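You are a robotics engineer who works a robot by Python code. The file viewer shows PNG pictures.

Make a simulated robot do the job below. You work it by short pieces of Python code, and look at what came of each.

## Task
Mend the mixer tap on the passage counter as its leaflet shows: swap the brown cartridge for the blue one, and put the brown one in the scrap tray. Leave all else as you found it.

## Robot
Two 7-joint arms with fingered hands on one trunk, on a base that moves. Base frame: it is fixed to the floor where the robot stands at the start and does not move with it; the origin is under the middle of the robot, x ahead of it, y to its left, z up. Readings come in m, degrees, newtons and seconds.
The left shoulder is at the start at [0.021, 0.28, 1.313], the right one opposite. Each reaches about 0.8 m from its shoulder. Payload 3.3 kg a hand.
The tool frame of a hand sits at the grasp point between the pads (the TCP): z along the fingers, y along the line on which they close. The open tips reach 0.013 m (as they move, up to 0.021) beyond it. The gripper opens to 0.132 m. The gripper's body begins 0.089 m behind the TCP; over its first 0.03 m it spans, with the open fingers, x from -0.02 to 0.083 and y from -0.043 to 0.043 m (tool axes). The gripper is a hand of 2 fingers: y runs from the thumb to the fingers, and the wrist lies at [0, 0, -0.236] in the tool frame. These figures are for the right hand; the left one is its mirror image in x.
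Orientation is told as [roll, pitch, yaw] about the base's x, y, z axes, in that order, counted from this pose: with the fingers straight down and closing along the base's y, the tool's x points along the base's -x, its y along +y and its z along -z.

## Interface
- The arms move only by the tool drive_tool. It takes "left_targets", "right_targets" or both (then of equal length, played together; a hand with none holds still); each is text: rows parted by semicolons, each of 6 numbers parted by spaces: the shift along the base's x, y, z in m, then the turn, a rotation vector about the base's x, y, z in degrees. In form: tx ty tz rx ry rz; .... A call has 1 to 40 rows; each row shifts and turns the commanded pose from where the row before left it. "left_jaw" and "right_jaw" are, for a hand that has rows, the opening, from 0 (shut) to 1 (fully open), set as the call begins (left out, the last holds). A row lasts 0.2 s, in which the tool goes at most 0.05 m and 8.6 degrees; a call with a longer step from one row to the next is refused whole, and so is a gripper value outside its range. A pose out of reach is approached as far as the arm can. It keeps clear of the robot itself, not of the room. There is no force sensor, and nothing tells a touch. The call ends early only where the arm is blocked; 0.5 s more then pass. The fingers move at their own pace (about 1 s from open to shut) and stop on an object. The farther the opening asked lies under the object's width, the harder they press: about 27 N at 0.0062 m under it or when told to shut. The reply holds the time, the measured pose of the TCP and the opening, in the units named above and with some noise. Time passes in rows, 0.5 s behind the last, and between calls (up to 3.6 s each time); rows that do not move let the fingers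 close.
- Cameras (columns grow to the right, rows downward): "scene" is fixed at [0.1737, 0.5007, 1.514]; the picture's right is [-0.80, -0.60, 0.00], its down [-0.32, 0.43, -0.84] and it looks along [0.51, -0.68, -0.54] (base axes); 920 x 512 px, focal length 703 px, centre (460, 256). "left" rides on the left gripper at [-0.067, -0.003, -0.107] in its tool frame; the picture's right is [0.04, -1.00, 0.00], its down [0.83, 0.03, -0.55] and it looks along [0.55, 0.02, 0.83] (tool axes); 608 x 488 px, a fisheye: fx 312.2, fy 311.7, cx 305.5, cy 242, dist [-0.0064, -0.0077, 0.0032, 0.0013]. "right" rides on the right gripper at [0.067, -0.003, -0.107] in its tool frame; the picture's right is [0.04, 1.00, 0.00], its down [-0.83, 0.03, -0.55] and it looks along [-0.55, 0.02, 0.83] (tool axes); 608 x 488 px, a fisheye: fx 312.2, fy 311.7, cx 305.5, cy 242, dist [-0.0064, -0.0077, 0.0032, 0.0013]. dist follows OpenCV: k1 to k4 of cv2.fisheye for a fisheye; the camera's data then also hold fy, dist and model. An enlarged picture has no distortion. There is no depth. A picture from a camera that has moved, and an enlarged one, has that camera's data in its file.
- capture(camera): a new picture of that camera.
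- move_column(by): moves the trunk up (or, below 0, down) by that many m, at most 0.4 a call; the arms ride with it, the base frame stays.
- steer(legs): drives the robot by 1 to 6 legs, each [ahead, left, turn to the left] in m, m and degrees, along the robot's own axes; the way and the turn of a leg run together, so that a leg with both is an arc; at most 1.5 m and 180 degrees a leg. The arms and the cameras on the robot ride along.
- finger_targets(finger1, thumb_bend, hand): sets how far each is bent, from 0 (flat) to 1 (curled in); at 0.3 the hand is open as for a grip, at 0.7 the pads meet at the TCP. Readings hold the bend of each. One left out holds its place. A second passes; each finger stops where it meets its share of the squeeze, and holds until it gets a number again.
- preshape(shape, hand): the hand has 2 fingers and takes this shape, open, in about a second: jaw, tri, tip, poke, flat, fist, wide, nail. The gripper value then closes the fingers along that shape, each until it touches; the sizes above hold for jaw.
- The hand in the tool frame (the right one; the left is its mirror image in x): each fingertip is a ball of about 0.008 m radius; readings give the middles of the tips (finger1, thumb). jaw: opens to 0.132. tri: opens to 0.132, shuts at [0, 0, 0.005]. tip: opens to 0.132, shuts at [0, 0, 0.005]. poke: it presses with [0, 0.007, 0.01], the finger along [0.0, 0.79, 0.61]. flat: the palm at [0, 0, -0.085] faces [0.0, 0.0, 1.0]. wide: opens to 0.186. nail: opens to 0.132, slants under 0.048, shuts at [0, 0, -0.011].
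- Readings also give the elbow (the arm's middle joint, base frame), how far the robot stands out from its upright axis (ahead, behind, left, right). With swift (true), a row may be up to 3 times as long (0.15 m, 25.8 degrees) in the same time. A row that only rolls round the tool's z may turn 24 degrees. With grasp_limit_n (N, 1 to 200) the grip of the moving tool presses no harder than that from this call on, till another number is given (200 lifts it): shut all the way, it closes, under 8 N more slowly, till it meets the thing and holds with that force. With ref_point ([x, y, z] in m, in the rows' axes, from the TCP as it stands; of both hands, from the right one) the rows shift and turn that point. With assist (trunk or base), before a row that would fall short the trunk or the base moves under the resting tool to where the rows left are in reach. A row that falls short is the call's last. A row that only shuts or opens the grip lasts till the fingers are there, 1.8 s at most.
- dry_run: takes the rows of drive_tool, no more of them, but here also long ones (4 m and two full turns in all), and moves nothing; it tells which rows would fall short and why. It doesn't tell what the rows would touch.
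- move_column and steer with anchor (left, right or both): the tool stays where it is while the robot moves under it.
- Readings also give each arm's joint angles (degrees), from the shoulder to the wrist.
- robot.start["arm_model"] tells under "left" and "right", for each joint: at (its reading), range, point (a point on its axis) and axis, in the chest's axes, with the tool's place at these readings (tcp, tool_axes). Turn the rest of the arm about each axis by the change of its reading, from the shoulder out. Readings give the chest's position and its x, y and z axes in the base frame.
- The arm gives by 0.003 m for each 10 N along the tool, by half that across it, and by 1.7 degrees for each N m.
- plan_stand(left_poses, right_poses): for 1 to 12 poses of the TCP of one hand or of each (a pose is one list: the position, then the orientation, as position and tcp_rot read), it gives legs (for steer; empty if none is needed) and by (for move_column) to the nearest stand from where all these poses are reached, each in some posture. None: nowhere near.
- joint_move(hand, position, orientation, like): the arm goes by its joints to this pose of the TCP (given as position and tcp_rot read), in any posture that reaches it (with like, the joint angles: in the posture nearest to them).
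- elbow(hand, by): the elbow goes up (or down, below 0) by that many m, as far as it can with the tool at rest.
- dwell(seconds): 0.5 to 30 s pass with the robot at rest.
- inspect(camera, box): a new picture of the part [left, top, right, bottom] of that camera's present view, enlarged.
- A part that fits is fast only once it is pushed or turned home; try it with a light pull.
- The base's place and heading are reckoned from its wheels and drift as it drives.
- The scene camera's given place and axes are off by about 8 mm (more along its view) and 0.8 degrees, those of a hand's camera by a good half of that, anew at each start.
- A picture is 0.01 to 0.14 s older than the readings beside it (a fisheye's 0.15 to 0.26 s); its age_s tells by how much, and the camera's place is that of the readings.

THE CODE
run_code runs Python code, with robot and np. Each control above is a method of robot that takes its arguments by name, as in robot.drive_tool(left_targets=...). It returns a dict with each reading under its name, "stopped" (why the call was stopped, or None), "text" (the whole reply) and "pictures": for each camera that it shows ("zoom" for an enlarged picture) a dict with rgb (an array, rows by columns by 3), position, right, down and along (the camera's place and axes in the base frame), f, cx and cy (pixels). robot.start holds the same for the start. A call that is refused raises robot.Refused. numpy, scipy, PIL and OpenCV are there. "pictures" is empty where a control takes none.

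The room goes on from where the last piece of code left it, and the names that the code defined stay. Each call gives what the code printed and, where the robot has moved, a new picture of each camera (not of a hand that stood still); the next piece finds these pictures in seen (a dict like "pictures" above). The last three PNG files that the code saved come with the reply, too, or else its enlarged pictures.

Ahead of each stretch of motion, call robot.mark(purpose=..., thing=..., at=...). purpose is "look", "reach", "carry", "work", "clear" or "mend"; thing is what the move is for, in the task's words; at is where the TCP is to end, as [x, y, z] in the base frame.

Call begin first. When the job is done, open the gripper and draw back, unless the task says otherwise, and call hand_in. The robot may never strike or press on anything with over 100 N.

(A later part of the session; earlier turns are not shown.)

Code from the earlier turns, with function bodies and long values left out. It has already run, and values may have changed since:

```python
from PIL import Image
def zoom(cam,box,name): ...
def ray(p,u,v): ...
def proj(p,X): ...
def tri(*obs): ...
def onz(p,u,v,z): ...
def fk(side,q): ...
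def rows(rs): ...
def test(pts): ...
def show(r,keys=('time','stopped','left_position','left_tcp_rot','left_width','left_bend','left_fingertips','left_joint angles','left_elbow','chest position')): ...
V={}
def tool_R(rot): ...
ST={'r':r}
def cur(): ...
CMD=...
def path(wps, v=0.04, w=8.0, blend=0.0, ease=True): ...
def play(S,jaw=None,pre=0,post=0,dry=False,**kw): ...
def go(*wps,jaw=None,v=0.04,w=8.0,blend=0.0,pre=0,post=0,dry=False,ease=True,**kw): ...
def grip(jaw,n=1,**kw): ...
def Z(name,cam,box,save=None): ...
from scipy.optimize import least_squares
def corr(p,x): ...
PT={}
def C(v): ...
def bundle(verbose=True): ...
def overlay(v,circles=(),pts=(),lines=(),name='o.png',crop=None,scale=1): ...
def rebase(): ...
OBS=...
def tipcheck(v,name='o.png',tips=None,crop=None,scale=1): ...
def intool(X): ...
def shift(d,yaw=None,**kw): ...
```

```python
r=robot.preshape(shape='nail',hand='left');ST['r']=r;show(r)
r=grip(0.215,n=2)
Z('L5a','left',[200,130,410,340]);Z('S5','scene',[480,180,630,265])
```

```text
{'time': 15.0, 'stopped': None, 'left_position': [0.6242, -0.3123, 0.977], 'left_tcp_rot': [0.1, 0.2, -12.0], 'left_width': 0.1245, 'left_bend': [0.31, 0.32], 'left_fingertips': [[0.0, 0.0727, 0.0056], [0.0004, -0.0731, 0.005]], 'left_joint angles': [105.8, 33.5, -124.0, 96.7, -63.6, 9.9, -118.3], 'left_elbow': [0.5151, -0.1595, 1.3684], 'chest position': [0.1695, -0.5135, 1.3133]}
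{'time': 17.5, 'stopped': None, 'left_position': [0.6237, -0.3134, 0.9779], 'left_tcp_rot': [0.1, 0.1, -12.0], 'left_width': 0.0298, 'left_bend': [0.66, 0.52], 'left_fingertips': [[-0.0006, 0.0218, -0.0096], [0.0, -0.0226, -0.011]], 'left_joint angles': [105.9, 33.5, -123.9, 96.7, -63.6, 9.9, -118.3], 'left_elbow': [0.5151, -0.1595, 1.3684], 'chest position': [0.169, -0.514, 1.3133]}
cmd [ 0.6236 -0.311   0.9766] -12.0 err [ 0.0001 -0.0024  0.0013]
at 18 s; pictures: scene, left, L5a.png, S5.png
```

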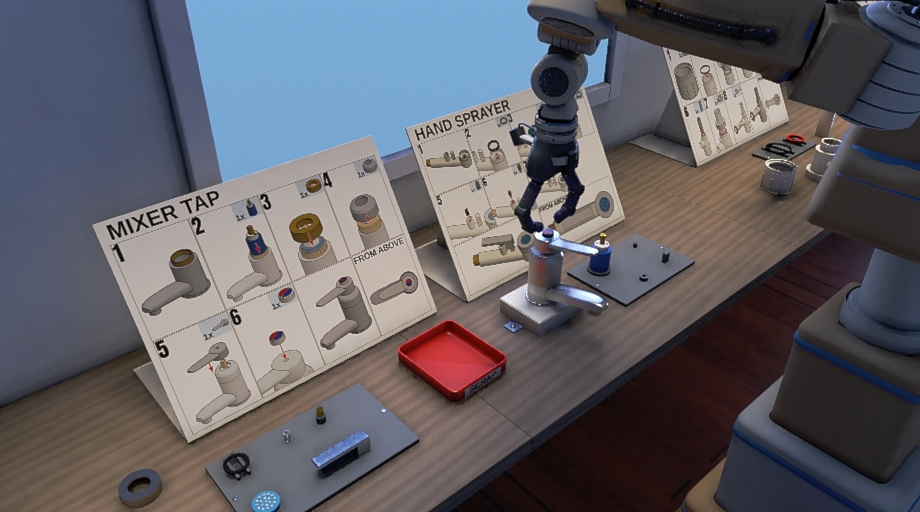

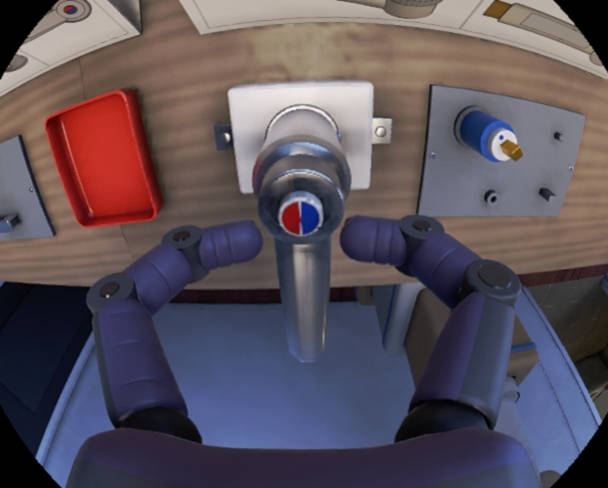

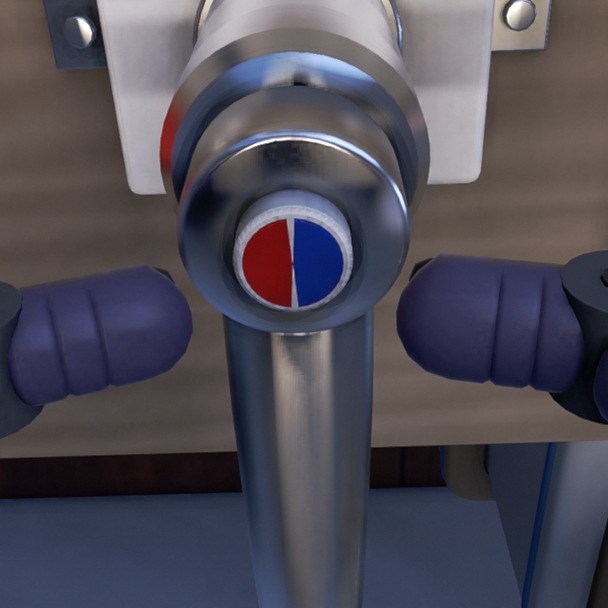

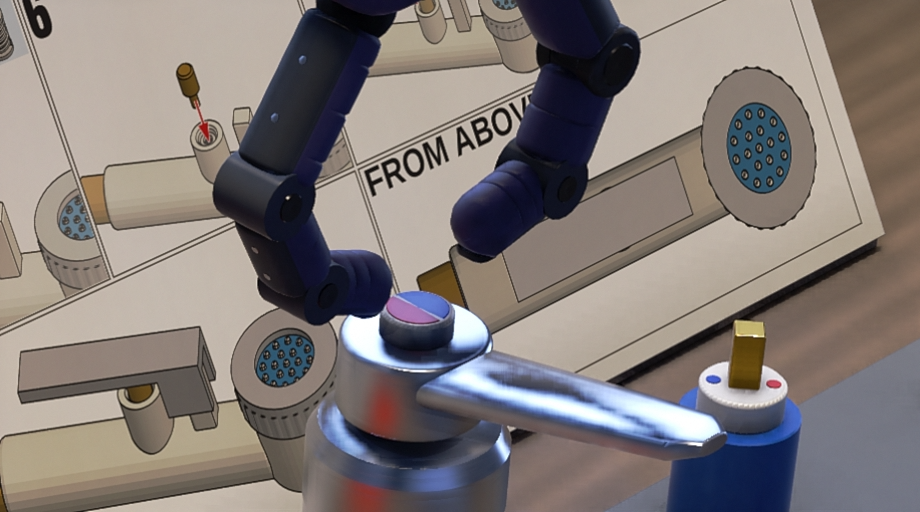

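```python
robot.mark(purpose='reach',thing='button of the mixer tap',at=[0.6238,-0.3134,0.9635])
r=shift([0.0,0.0003,-0.0145],jaw=0.185,v=0.005,post=1)
Z('L6a','left',[200,150,410,360]);Z('S6','scene',[480,180,630,265])
```

```text
{'time': 18.9, 'stopped': None, 'left_position': [0.6239, -0.313, 0.9637], 'left_tcp_rot': [0.1, 0.2, -12.0], 'left_width': 0.0244, 'left_bend': [0.68, 0.51], 'left_fingertips': [[-0.0003, 0.0204, -0.0111], [-0.0001, -0.0213, -0.0114]], 'left_joint angles': [103.8, 33.3, -124.4, 95.7, -62.2, 8.6, -118.9], 'left_elbow': [0.5196, -0.1572, 1.3573], 'chest position': [0.169, -0.5139, 1.3133]}
cmd [ 0.6236 -0.3107  0.9621] -12.0 err [ 0.0003 -0.0023  0.0016]
at 19 s; pictures: scene, left, L6a.png, S6.png
```

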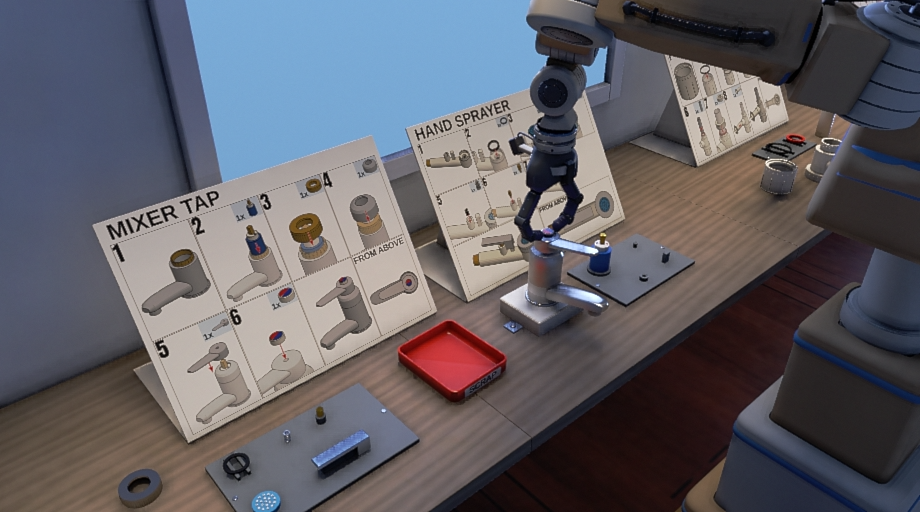

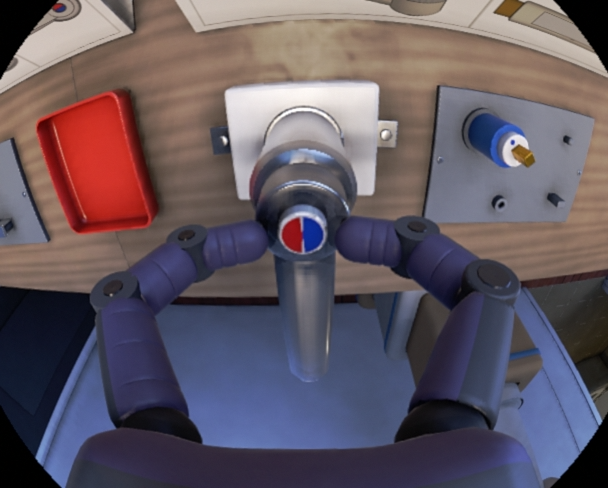

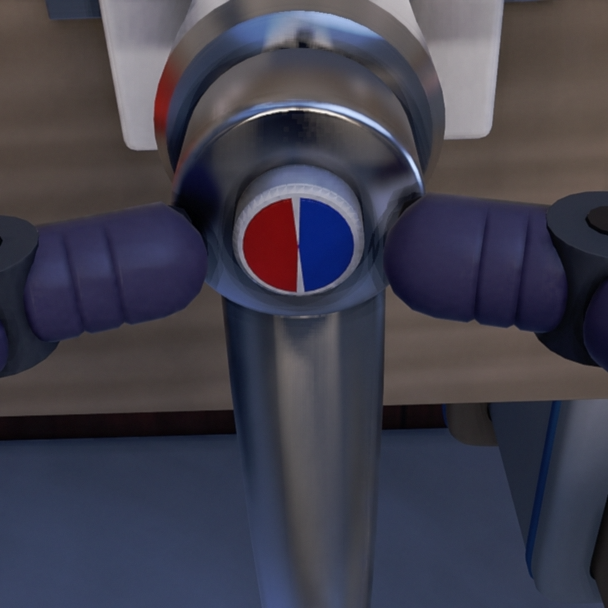

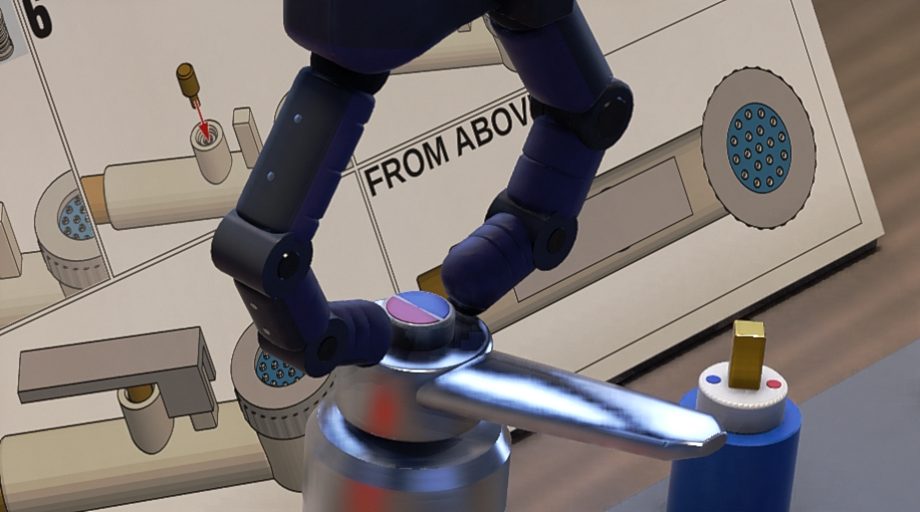

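```python
r=shift([0.0,0,-0.0012])
r=grip(0,grasp_limit_n=12)
Z('L6a','left',[200,150,410,360]);Z('S6','scene',[480,180,630,265])
```

```text
{'time': 19.2, 'stopped': None, 'left_position': [0.6239, -0.313, 0.9638], 'left_tcp_rot': [0.1, 0.1, -12.0], 'left_width': 0.0244, 'left_bend': [0.68, 0.51], 'left_fingertips': [[-0.0003, 0.0204, -0.0111], [-0.0001, -0.0213, -0.0114]], 'left_joint angles': [103.8, 33.3, -124.4, 95.7, -62.2, 8.5, -118.9], 'left_elbow': [0.5196, -0.1572, 1.3573], 'chest position': [0.169, -0.514, 1.3133]}
cmd [ 0.6236 -0.3107  0.9609] -12.0 err [ 0.0003 -0.0023  0.0029]
{'time': 20.4, 'stopped': None, 'left_position': [0.6238, -0.3129, 0.9634], 'left_tcp_rot': [0.1, 0.1, -12.0], 'left_width': 0.0146, 'left_bend': [0.72, 0.55], 'left_fingertips': [[0.0001, 0.0138, -0.0105], [-0.0002, -0.0159, -0.0123]], 'left_joint angles': [103.7, 33.3, -124.4, 95.7, -62.2, 8.5, -118.9], 'left_elbow': [0.5185, -0.1603, 1.3598], 'chest position': [0.1686, -0.5151, 1.3141]}
cmd [ 0.6236 -0.3107  0.9609] -12.0 err [ 0.0002 -0.0022  0.0025]
at 20 s; pictures: scene, left, L6a.png, S6.png
```

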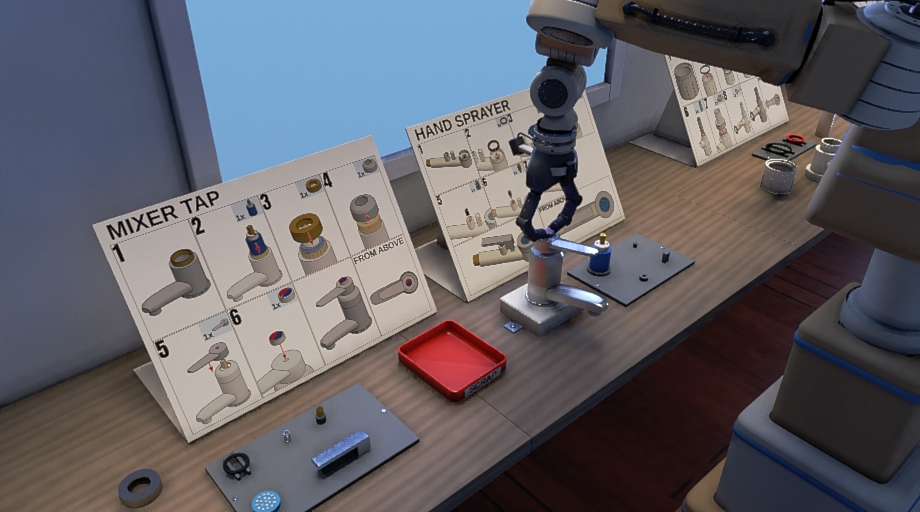

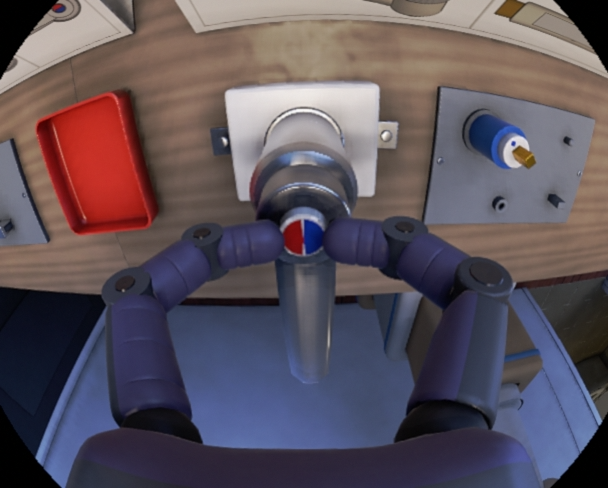

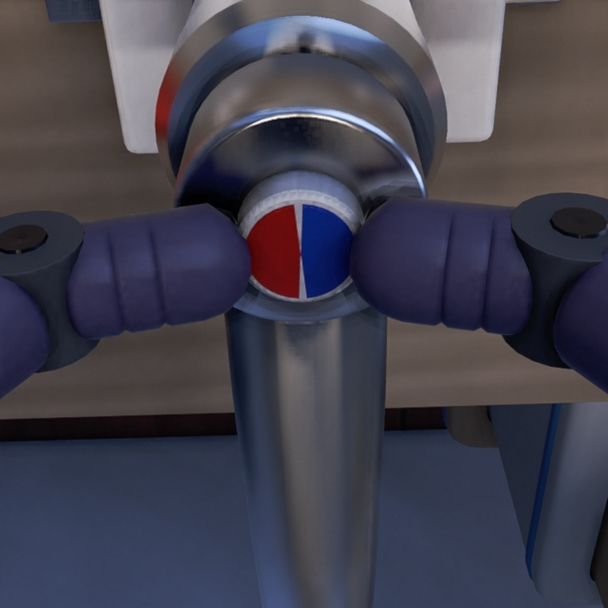

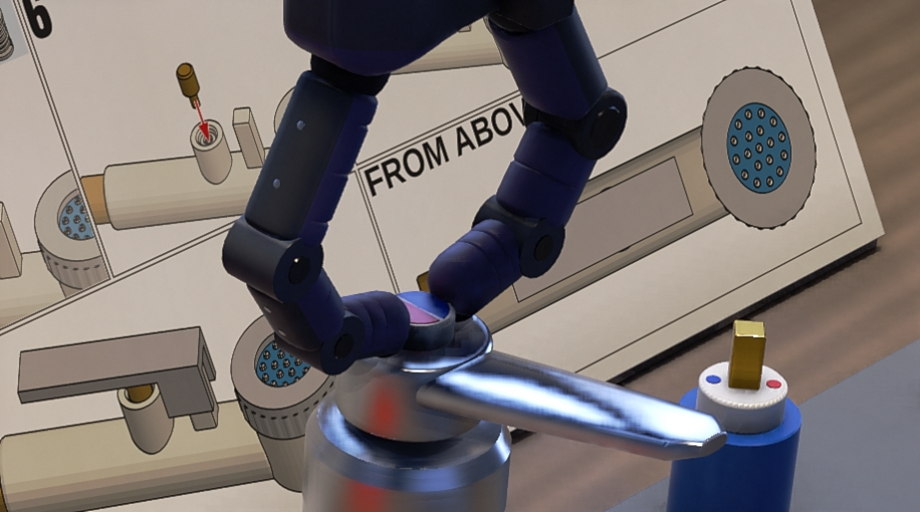

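```python
G={'button':(cur()[0].copy(),CMD['p'].copy())}
robot.mark(purpose='work',thing='button of the mixer tap',at=[0.6238,-0.313,0.99])
r=shift([0.0,0,0.028],v=0.006)
Z('L7a','left',[200,150,410,360]);Z('S7','scene',[480,180,630,265])
```

```text
{'time': 22.3, 'stopped': None, 'left_position': [0.6248, -0.3123, 0.9901], 'left_tcp_rot': [0.1, 0.1, -12.0], 'left_width': 0.0113, 'left_bend': [0.72, 0.55], 'left_fingertips': [[0.0003, 0.0131, -0.0101], [-0.0002, -0.0165, -0.0112]], 'left_joint angles': [107.5, 34.0, -123.2, 97.4, -65.2, 11.0, -118.3], 'left_elbow': [0.5159, -0.1582, 1.3742], 'chest position': [0.1687, -0.5153, 1.3141]}
cmd [ 0.6236 -0.3107  0.9889] -12.0 err [ 0.0012 -0.0016  0.0012]
at 22 s; pictures: scene, left, L7a.png, S7.png
```

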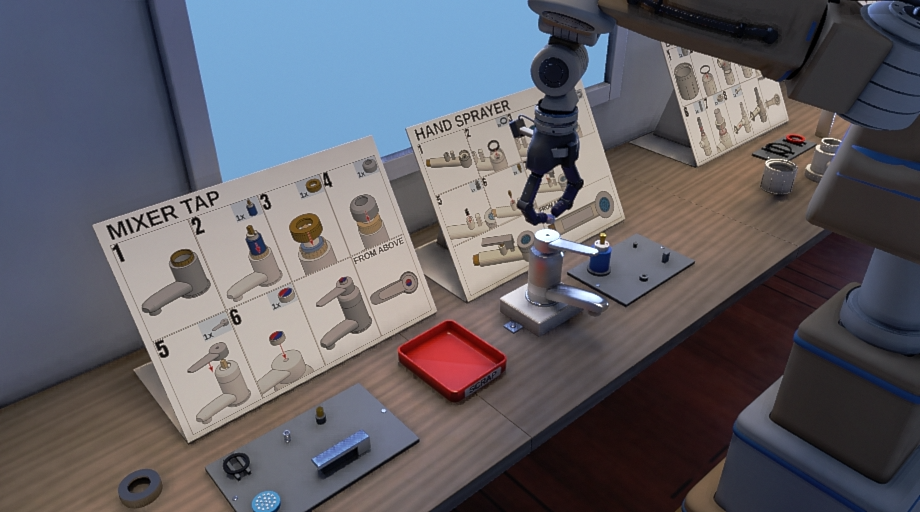

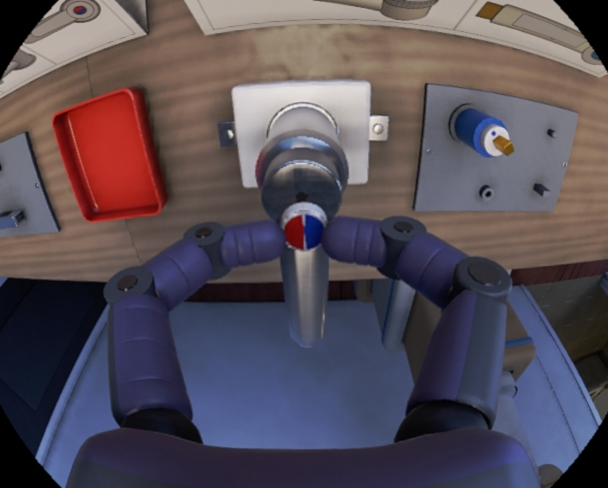

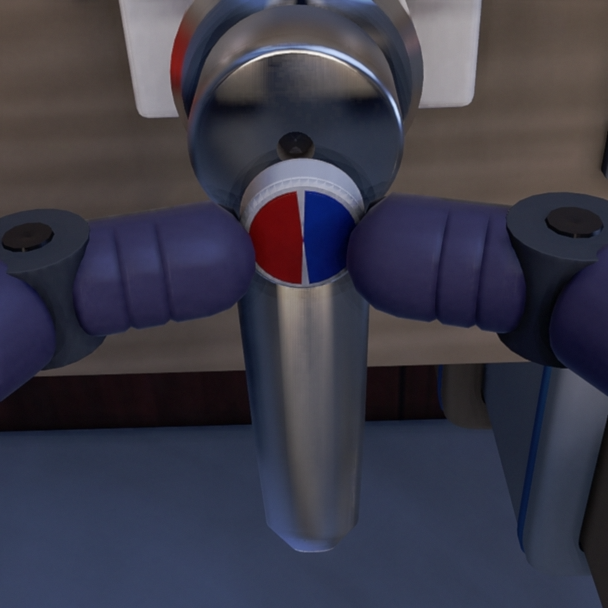

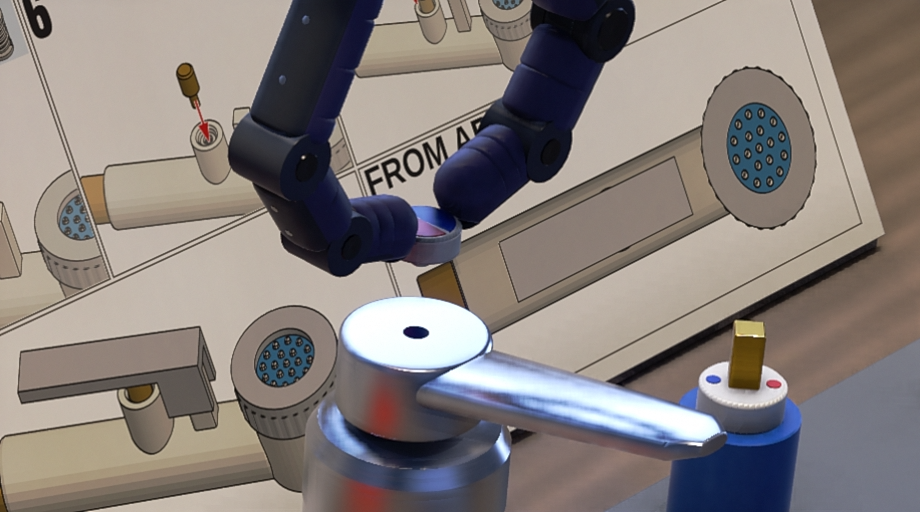

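```python
Z('S7b','scene',[530,205,572,240]);Z('L7b','left',[270,180,340,255])
for v in ('S7b','L7b'): print(V[v]['f'])
im=Image.fromarray(V['S7b']['rgb']);
a=np.array(im).astype(float);Image.fromarray((255*(a/255)**0.6).astype('uint8')).save('S7b.png')
```

```text
10289.1
2268.1
at 22 s; pictures: L7b.png, S7b.png
```

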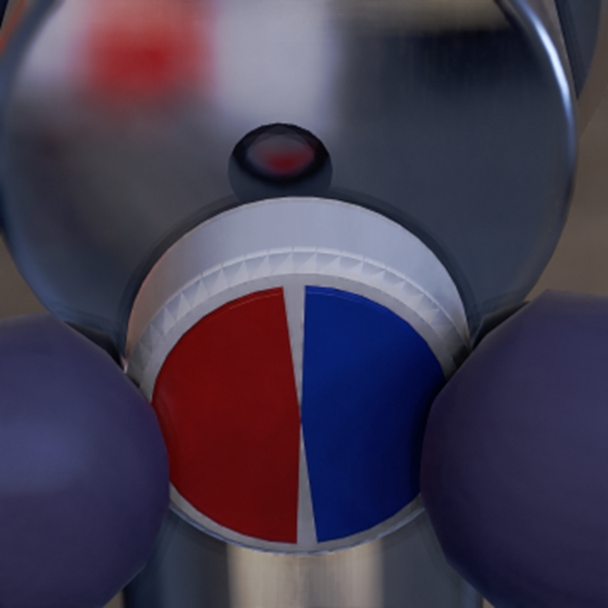

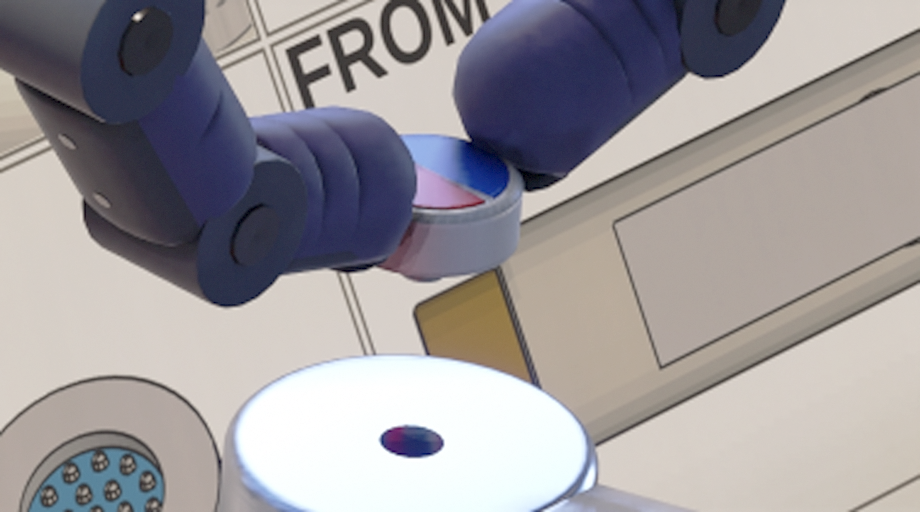

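```python
OBS+=[('S7b','hole',411.5,441),('S7','hole',416,332),('L7b','hole',281,172),('L7a','hole',296,149),
('L5a','button',293,263.5),('L6a','button',301.5,251),('L5a','tabL',78,32),('L5a','tabR',519,14),
('S7b','b7',438,176),('L7b','b7',300,414),('L7a','b7',303,238)]
bundle()
print('button top in tool',intool(PT['b7']))
x,y,z=PT['b7']
cs=[(x,y,z,0.0078),(x,y,z-0.001,0.0092),(x,y,z-0.0075,0.0092),(x,y,z-0.0115,0.003),(*PT['hole'],0.0033),(*PT['hole'][:2],PT['hole'][2]-0.0005,0.0187)]
overlay('S7b',cs,name='a.png');overlay('L7b',cs,name='b.png')
```

```text
tip L2a [ 0.966  -1.8711]
  tip L2a [-7.5269  4.0985]
  tip L3a [-0.2221 -1.107 ]
  tip L3a [9.2735 1.7967]
  tip S3 [-1.7739 -1.373 ]
  tip S3 [-1.2458  1.9856]
  tip S2 [ 0.1488 -3.6233]
  tip S2 [0.5368 3.682 ]
cost 36.8384046124758
left [0.     0.0034 0.0005] [-0.2874  0.6639 -0.0175]
scene [-0.0025  0.0039  0.0056] [ 0.1401 -0.1715 -0.2206]
right [ 0.     -0.0018 -0.0082] [ 0.0084 -0.0265 -0.0803]
b7 [ 0.6229 -0.3134  0.9968]
blue [ 0.6089 -0.463   0.8846]
button [ 0.6235 -0.3135  0.9724]
c1 [ 0.5191 -0.4053  0.8282]
c2 [ 0.4786 -0.5986  0.8291]
c3 [ 0.6037 -0.6248  0.8298]
c4 [ 0.6445 -0.4314  0.828 ]
hole [ 0.6226 -0.3121  0.9662]
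peg [ 0.5845 -0.5753  0.8401]
post [ 0.5199 -0.5616  0.8498]
red [ 0.5943 -0.4711  0.8845]
ring [ 0.5266 -0.4872  0.8372]
s1 [ 0.5804 -0.4245  0.8298]
s2 [ 0.5424 -0.6058  0.8307]
stem [ 0.6018 -0.4669  0.9022]
tabL [ 0.6376 -0.2492  0.8286]
tabR [ 0.6099 -0.3794  0.8273]
button top in tool [ 0.0016 -0.0014 -0.0067]
at 22 s; pictures: a.png, b.png
```

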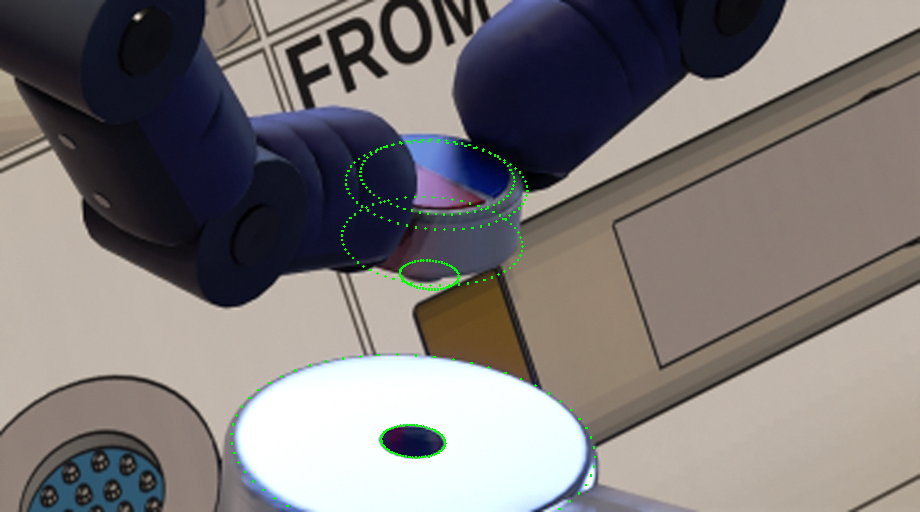

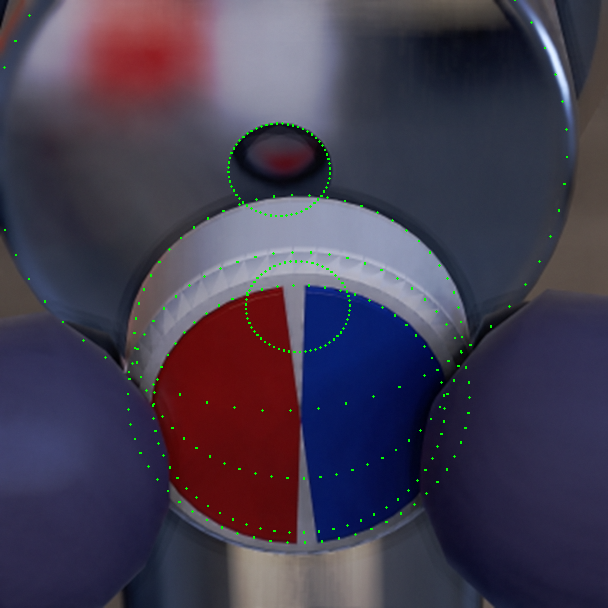

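```python
def tcp_for(X,off,yaw=-12): return np.array(X)-tool_R([0.1,0.1,yaw])@np.array(off)
offB=np.array([0.0012,-0.0014,-0.007])
T=tcp_for(PT['ring']+[0,0,0.0075],offB);print(T)
CMD['p']=cur()[0]-np.array([0.0003,0.0003,0])
robot.mark(purpose='carry',thing='button of the mixer tap',at=list(T))
r=go((0.585,-0.415,1.0,-12),(T[0],T[1],0.92,-12),(T[0],T[1],T[2]+0.013,-12),blend=0.04,v=0.035)
def box(cam,X,h):
    p=dict(seen_now(cam));u,v=proj(C(p),X);return [u-h,v-h,u+h,v+h]
def seen_now(cam):
    p=robot.capture(camera=cam)['pictures'][cam];p['cam']=cam;return p
Z('L8a','left',[260,175,350,265]);Z('S8','scene',box('scene',PT['ring']+[0,0,0.01],24));Z('L8b','left',[150,20,480,350])
```

```text
[ 0.5281 -0.4861  0.8377]
{'time': 25.4, 'stopped': None, 'left_position': [0.527, -0.486, 0.8504], 'left_tcp_rot': [0.0, 0.0, -12.0], 'left_width': 0.0112, 'left_bend': [0.72, 0.55], 'left_fingertips': [[0.0003, 0.0131, -0.0101], [-0.0002, -0.0165, -0.0112]], 'left_joint angles': [84.4, 2.2, -122.6, 85.0, -56.7, -3.3, -96.4], 'left_elbow': [0.5227, -0.3168, 1.2696], 'chest position': [0.1685, -0.5166, 1.3139]}
cmd [ 0.5281 -0.4861  0.8507] -12.0 err [-0.0011  0.0001 -0.0003]
at 25 s; pictures: scene, left, L8a.png, S8.png, L8b.png
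```

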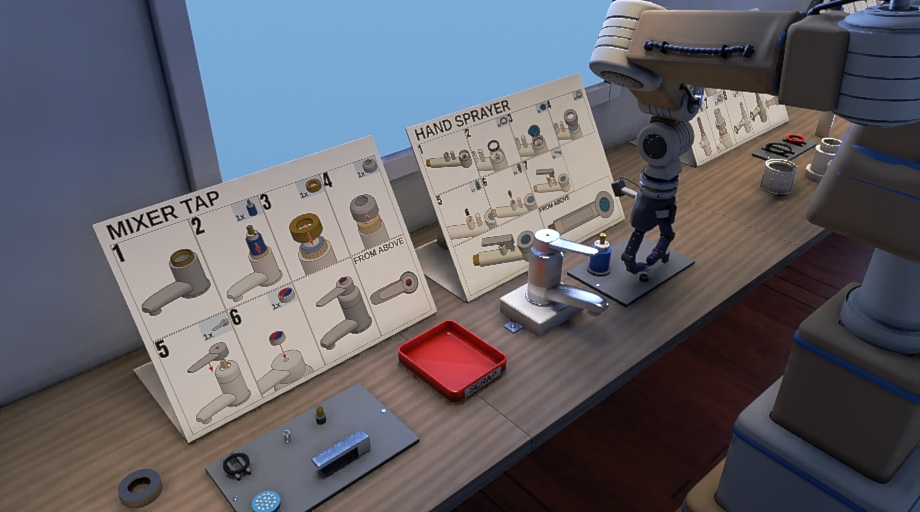

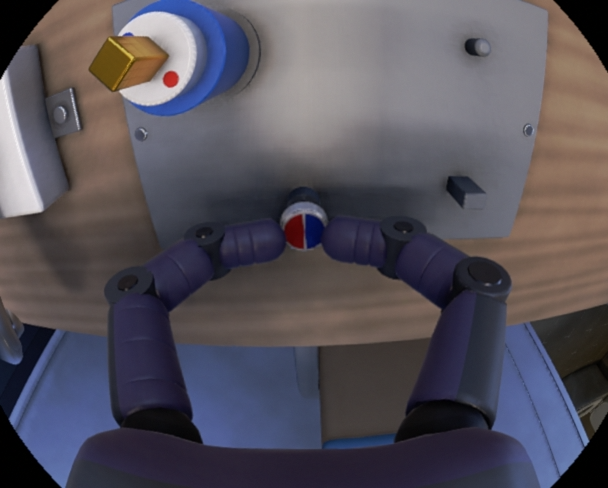

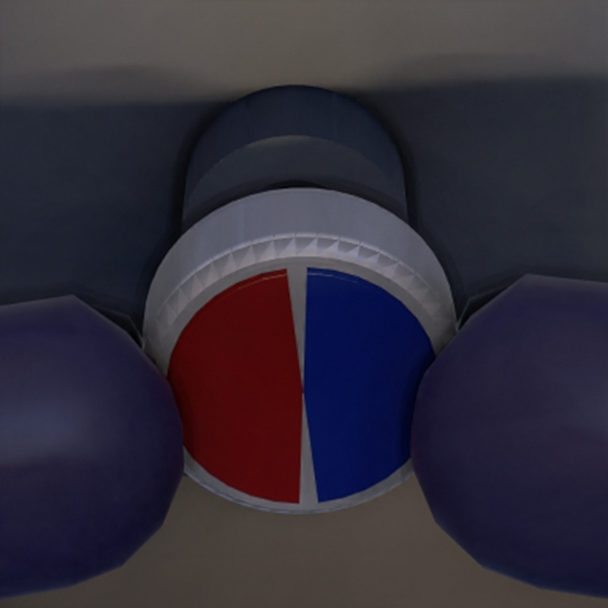

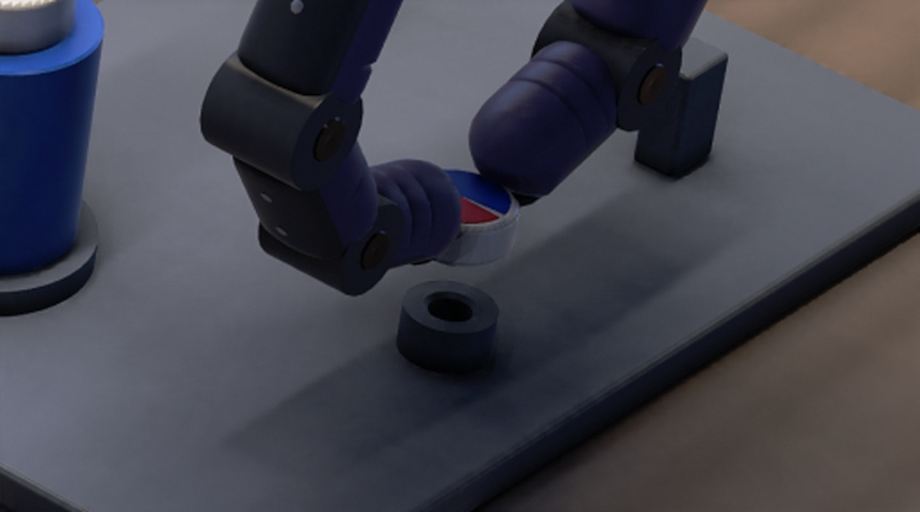

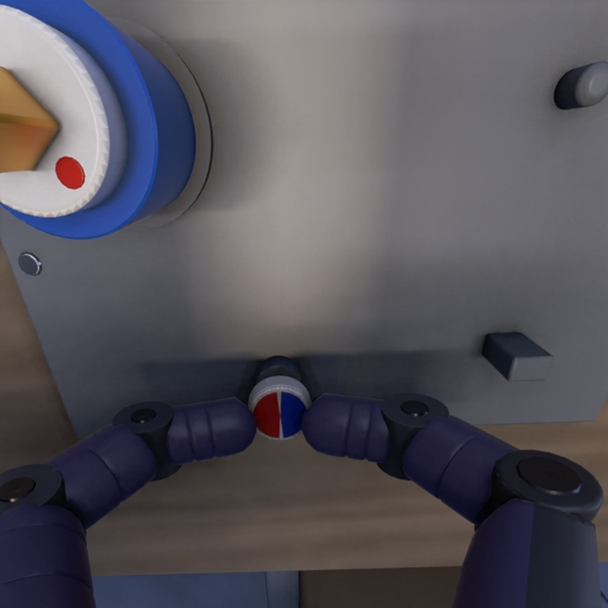

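```python
def circfit(obs,X0,r0,fixr=False,fixz=False):
    # obs: list of (view, dz, dr, [(u,v)...]) edge points of coaxial circles
    def f(x):
        res=[]
        for v,dz,dr,pts in obs:
            c=C(v)
            for u,w in pts:
                P=onz(c,u,w,x[2]+dz);res.append((np.hypot(P[0]-x[0],P[1]-x[1])-x[3]-dr)*1000)
        res.append((x[3]-r0)*(1e5 if fixr else 30));res.append((x[2]-X0[2])*(1e5 if fixz else 30))
        return res
    s=least_squares(f,np.r_[X0,r0],x_scale=1e-3);return s.x,np.round(s.fun,2)
Z('L8c','left',[425,155,505,235]);Z('L8d','left',[450,10,560,150]);Z('L8e','left',[80,0,270,150])
```

```text
at 25 s; pictures: L8c.png, L8d.png, L8e.png
```

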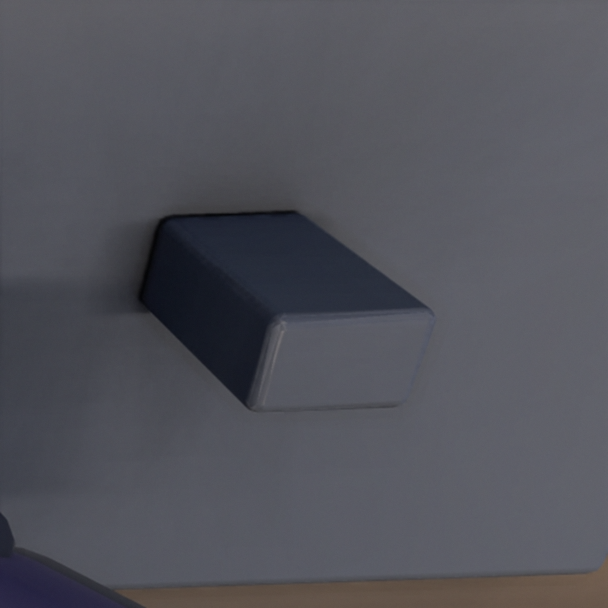

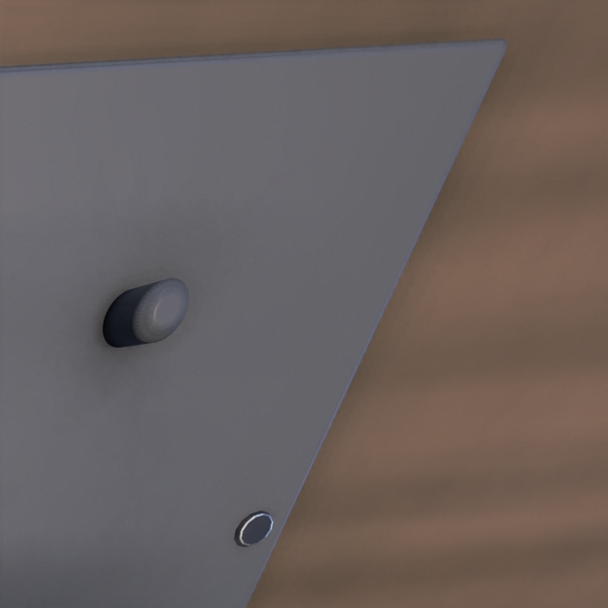

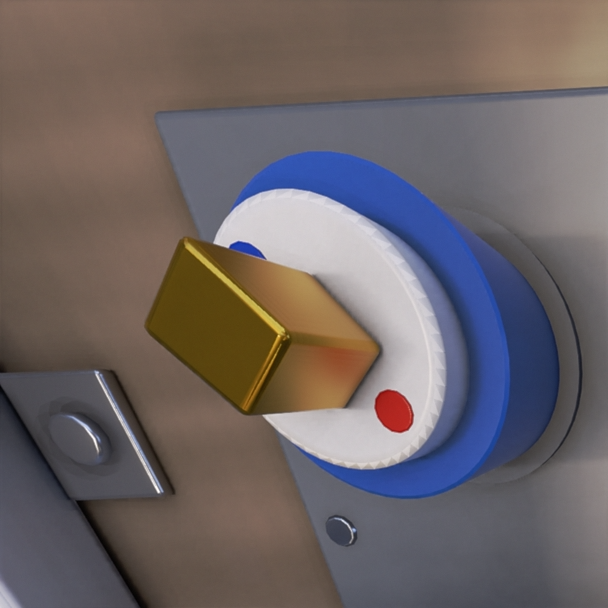

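```python
OBS+=[('L8c','post',343,364),('L8d','peg',168,308),('L8d','s2',255,528.5),('L8d','c3',505,43),('L8e','c4',157,114),('L8e','s1',340,530),('L8e','red',394,410.5),('L8e','stem',214,328),('S8','ring',450,307),('L8a','ring',295,235)]
OBS=[o for o in OBS if not(o[0]=='L8a')]
bundle()
print(circfit([('L8a',0,0,[(295,135),(183,225),(407,218),(222,163),(370,162)]),('S8',0,0,[(402,305),(499,310),(452,281),(448,333)])],PT['ring'],0.008))
p,_=cur()
print(circfit([('L8a',-0.0075,0,[(300,188),(146,320),(457,315),(190,230),(412,228)]),('L8a',-0.0007,0,[(310,514),(200,478),(405,482)]),('S8',-0.0075,0,[(465,265),(514,242),(495,259)]),('S8',-0.0007,0,[(520,207),(465,170),(500,182)])],p+[0,0,0.007],0.009))
```

```text
res L2a button [ 1.1168 -2.2864]
  res L2b c1 [-1.9503  1.6606]
  tip L2a [ 0.447  -2.2932]
  tip L2a [-3.9297  4.4949]
  tip L3a [-0.4477 -1.4755]
  tip L3a [12.7247  2.0793]
  tip S3 [-1.1503 -0.7873]
  tip S3 [-0.135   1.9392]
  tip S2 [-0.3568 -3.264 ]
  tip S2 [0.5483 3.3917]
cost 43.125827519258046
left [-0.      0.004   0.0018] [-0.0088  0.6104 -0.1426]
scene [0.0015 0.003  0.007 ] [ 0.1233 -0.3961 -0.0363]
right [-0.0002 -0.0022 -0.0071] [-0.151   0.0982 -0.0947]
b7 [ 0.623  -0.3132  0.9969]
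blue [ 0.6096 -0.4621  0.8845]
button [ 0.6236 -0.3132  0.9725]
c1 [ 0.5201 -0.4046  0.828 ]
c2 [ 0.4799 -0.5977  0.828 ]
c3 [ 0.6051 -0.6237  0.8289]
c4 [ 0.6452 -0.4304  0.8283]
hole [ 0.6227 -0.3119  0.9664]
peg [ 0.5856 -0.5745  0.8397]
post [ 0.521  -0.5608  0.8491]
red [ 0.595  -0.47    0.8844]
ring [ 0.5277 -0.4864  0.8368]
s1 [ 0.5814 -0.4236  0.8298]
s2 [ 0.5437 -0.6047  0.8297]
stem [ 0.6024 -0.466   0.902 ]
tabL [ 0.6381 -0.249   0.829 ]
tabR [ 0.6108 -0.3787  0.8276]
(array([ 0.5276, -0.4858,  0.8373,  0.0077]), array([ 0.28, -0.02, -0.22,  0.04, -0.03, -0.22,  0.12,  0.02,  0.02, -0.01,  0.01]))
(array([ 0.529 , -0.4864,  0.8578,  0.0091]), array([-0.01,  0.32,  0.23,  0.07,  0.03,  0.12, -0.13,  0.09, -0.25,  0.26, -0.4 ,  0.26, -0.37, -0.22,  0.  ,  0.01]))
at 25 s; pictures: none, as the robot has not moved
```

```python
p0=cur()[0].copy()
r=shift([-0.0013,0.0005,-0.008],v=0.005)
print(cur()[0]-p0)
Z('L9a','left',[260,175,350,265]);Z('S9','scene',box('scene',PT['ring']+[0,0,0.01],24))
def stack(X,spec): return [(X[0],X[1],X[2]+dz,r) for dz,r in spec]
RING=np.array([0.5276,-0.4858,0.8373])
cs=stack(RING,[(0,0.0077),(0,0.0035),(-0.0085,0.0077),(0.005,0.0091),(0.0118,0.0091)])
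overlay('L9a',cs,name='L9a.png');overlay('S9',cs,name='S9.png',crop=(300,130,650,400),scale=2)
```

```text
{'time': 26.7, 'stopped': None, 'left_position': [0.5263, -0.4843, 0.8424], 'left_tcp_rot': [0.0, 0.0, -12.0], 'left_width': 0.0112, 'left_bend': [0.72, 0.55], 'left_fingertips': [[0.0003, 0.0131, -0.0101], [-0.0002, -0.0165, -0.0112]], 'left_joint angles': [83.3, 1.9, -123.2, 84.1, -56.0, -3.9, -96.8], 'left_elbow': [0.5218, -0.3174, 1.2647], 'chest position': [0.1685, -0.5166, 1.3139]}
cmd [ 0.5268 -0.4856  0.8427] -12.0 err [-0.0005  0.0013 -0.0003]
[-0.0007  0.0017 -0.008 ]
at 27 s; pictures: scene, left, L9a.png, S9.png
```

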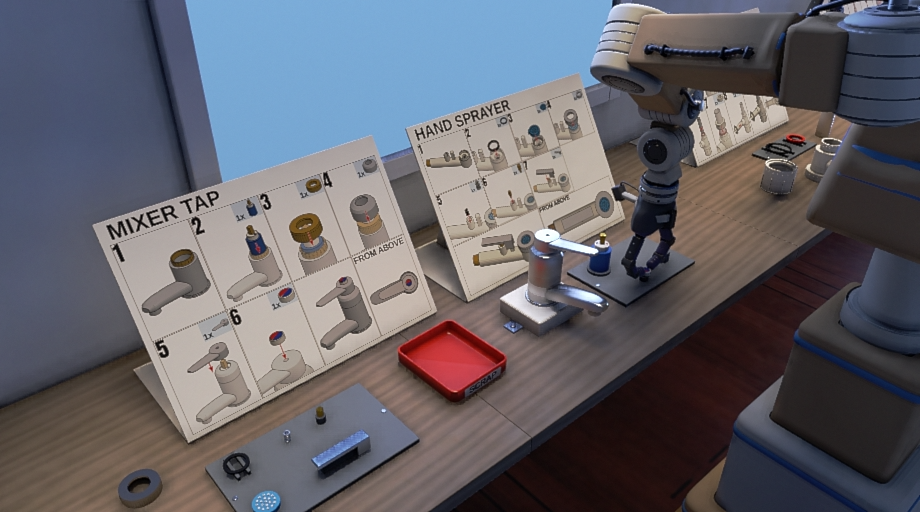

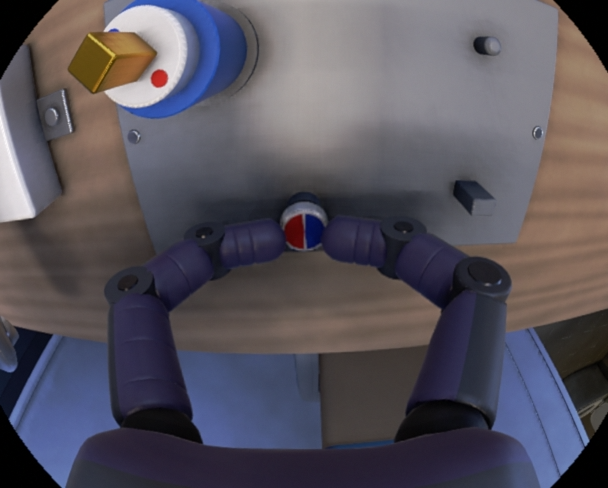

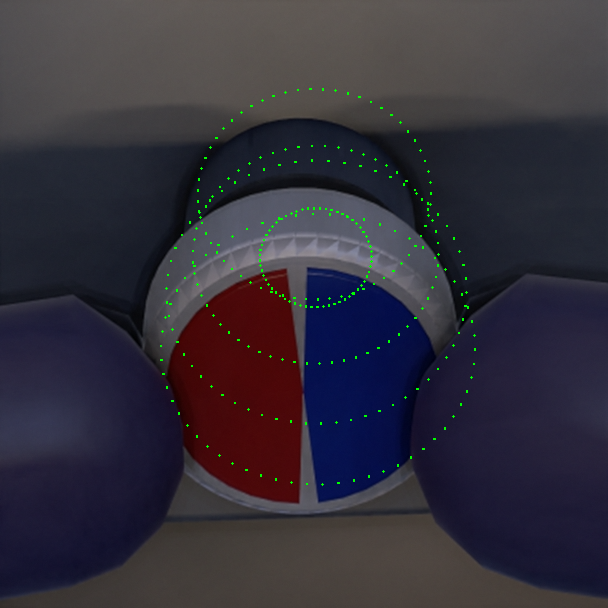

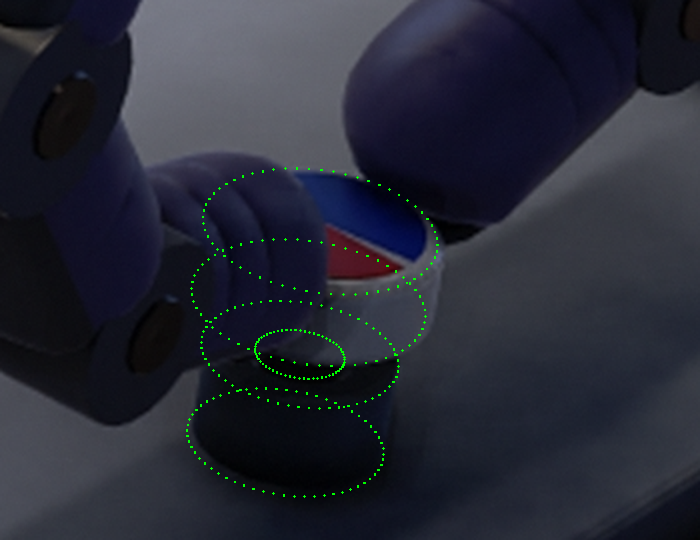

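```python
p0=cur()[0].copy()
r=shift([0.0002,0,-0.0052],v=0.003)
print(cur()[0]-p0)
Z('L10a','left',[260,175,350,265]);Z('S10','scene',box('scene',PT['ring']+[0,0,0.01],24))
cs=stack(RING,[(0,0.0077),(-0.0085,0.0077),(0.0,0.0091),(0.0068,0.0091)])
overlay('L10a',cs,name='L10a.png');overlay('S10',cs,name='S10.png',crop=(300,130,650,400),scale=2)
```

```text
{'time': 27.4, 'stopped': None, 'left_position': [0.5253, -0.4852, 0.8372], 'left_tcp_rot': [0.0, 0.1, -12.0], 'left_width': 0.0112, 'left_bend': [0.72, 0.55], 'left_fingertips': [[0.0003, 0.0131, -0.0101], [-0.0002, -0.0165, -0.0112]], 'left_joint angles': [82.6, 1.7, -123.6, 83.1, -55.5, -4.0, -97.4], 'left_elbow': [0.5186, -0.3183, 1.2589], 'chest position': [0.1686, -0.5166, 1.3139]}
cmd [ 0.527  -0.4856  0.8375] -12.0 err [-0.0017  0.0004 -0.0003]
[-0.001  -0.0009 -0.0052]
at 27 s; pictures: scene, left, L10a.png, S10.png
```

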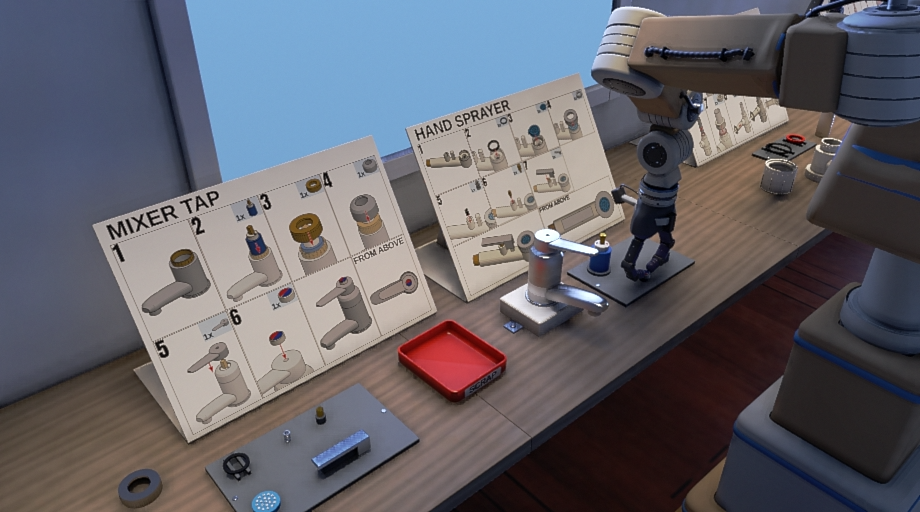

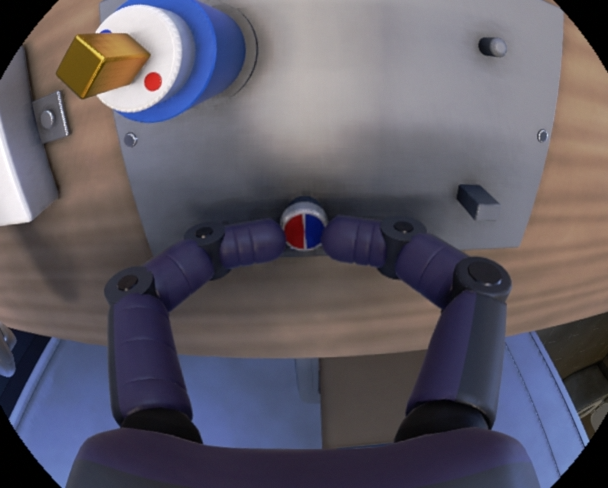

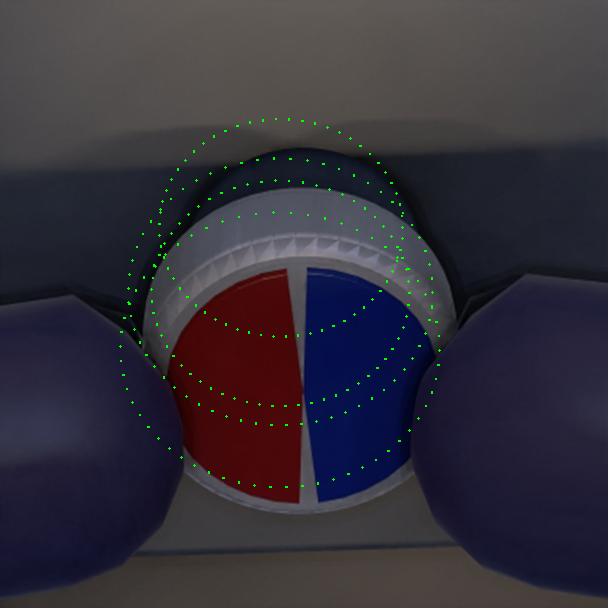

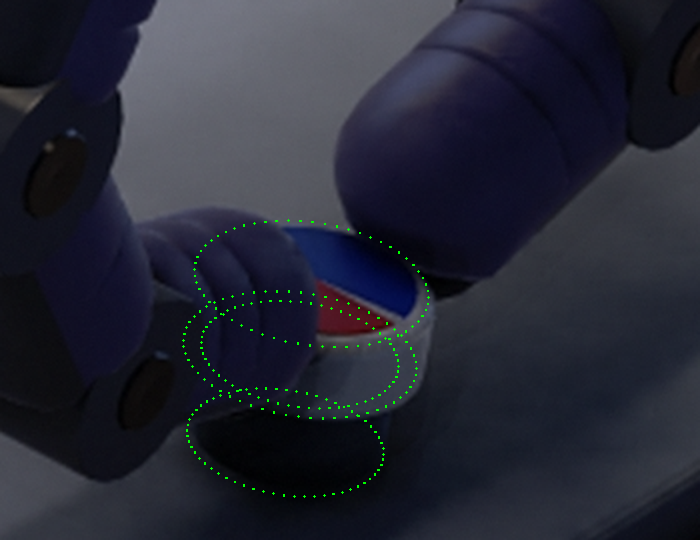

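```python
CMD['p']=CMD['p']+np.array([-0.0006,0.00015,0])
G['ring']=CMD['p'].copy()
def Z(name,cam,box,save=None,blend=0.6):
    r=robot.inspect(camera=cam,box=[int(round(b)) for b in box]);p=r['pictures']['zoom'];p['cam']=cam
    tp,rot=cur();d=CMD['p']-tp
    if np.linalg.norm(d)>0.003: blend=0
    p['tcp'],p['rot']=tp+blend*d,rot
    if cam=='left': p['position']=p['position']+blend*d
    V[name]=p
    Image.fromarray(p['rgb']).save(save or name+'.png');return p
robot.mark(purpose='clear',thing='button of the mixer tap',at=[0.526,-0.4855,0.87])
r=grip(0.22)
robot.mark(purpose='reach',thing='lever of the mixer tap',at=[0.6232,-0.3126,0.9615])
p=CMD['p']
r=go((p[0],p[1],0.92,-12),(0.575,-0.43,1.01,-12),(0.6232,-0.3126,1.005,-12),blend=0.04)
r=robot.preshape(shape='jaw',hand='left');ST['r']=r;show(r)
Z('L11a','left',[220,90,390,260]);Z('S11','scene',box('scene',RING+[0,0,0.01],24))
```

```text
{'time': 28.6, 'stopped': None, 'left_position': [0.5257, -0.4853, 0.8371], 'left_tcp_rot': [0.0, 0.0, -12.0], 'left_width': 0.0281, 'left_bend': [0.66, 0.5], 'left_fingertips': [[0.0002, 0.0218, -0.0112], [-0.0001, -0.0232, -0.0105]], 'left_joint angles': [82.6, 1.6, -123.6, 83.0, -55.5, -4.0, -97.5], 'left_elbow': [0.5186, -0.3183, 1.2589], 'chest position': [0.1685, -0.5166, 1.3139]}
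cmd [ 0.5264 -0.4854  0.8375] -12.0 err [-0.0007  0.0001 -0.0004]
{'time': 31.6, 'stopped': None, 'left_position': [0.6232, -0.3127, 1.0049], 'left_tcp_rot': [0.0, 0.1, -12.0], 'left_width': 0.0282, 'left_bend': [0.66, 0.5], 'left_fingertips': [[0.0001, 0.0242, -0.0098], [-0.0001, -0.0232, -0.0105]], 'left_joint angles': [109.4, 34.8, -122.0, 99.0, -66.9, 12.1, -117.7], 'left_elbow': [0.5106, -0.1506, 1.3813], 'chest position': [0.1692, -0.5152, 1.3125]}
cmd [ 0.6232 -0.3126  1.005 ] -12.0 err [ 0.     -0.0001 -0.0001]
{'time': 32.5, 'stopped': None, 'left_position': [0.6231, -0.3128, 1.0048], 'left_tcp_rot': [0.0, 0.1, -12.0], 'left_width': 0.1254, 'left_bend': [0.31, 0.33], 'left_fingertips': [[-0.0004, 0.0719, 0.006], [0.0003, -0.0709, 0.0045]], 'left_joint angles': [109.4, 34.8, -122.0, 99.0, -66.9, 12.1, -117.7], 'left_elbow': [0.5106, -0.1506, 1.3813], 'chest position': [0.1692, -0.5152, 1.3125]}
at 33 s; pictures: scene, left, L11a.png, S11.png
```

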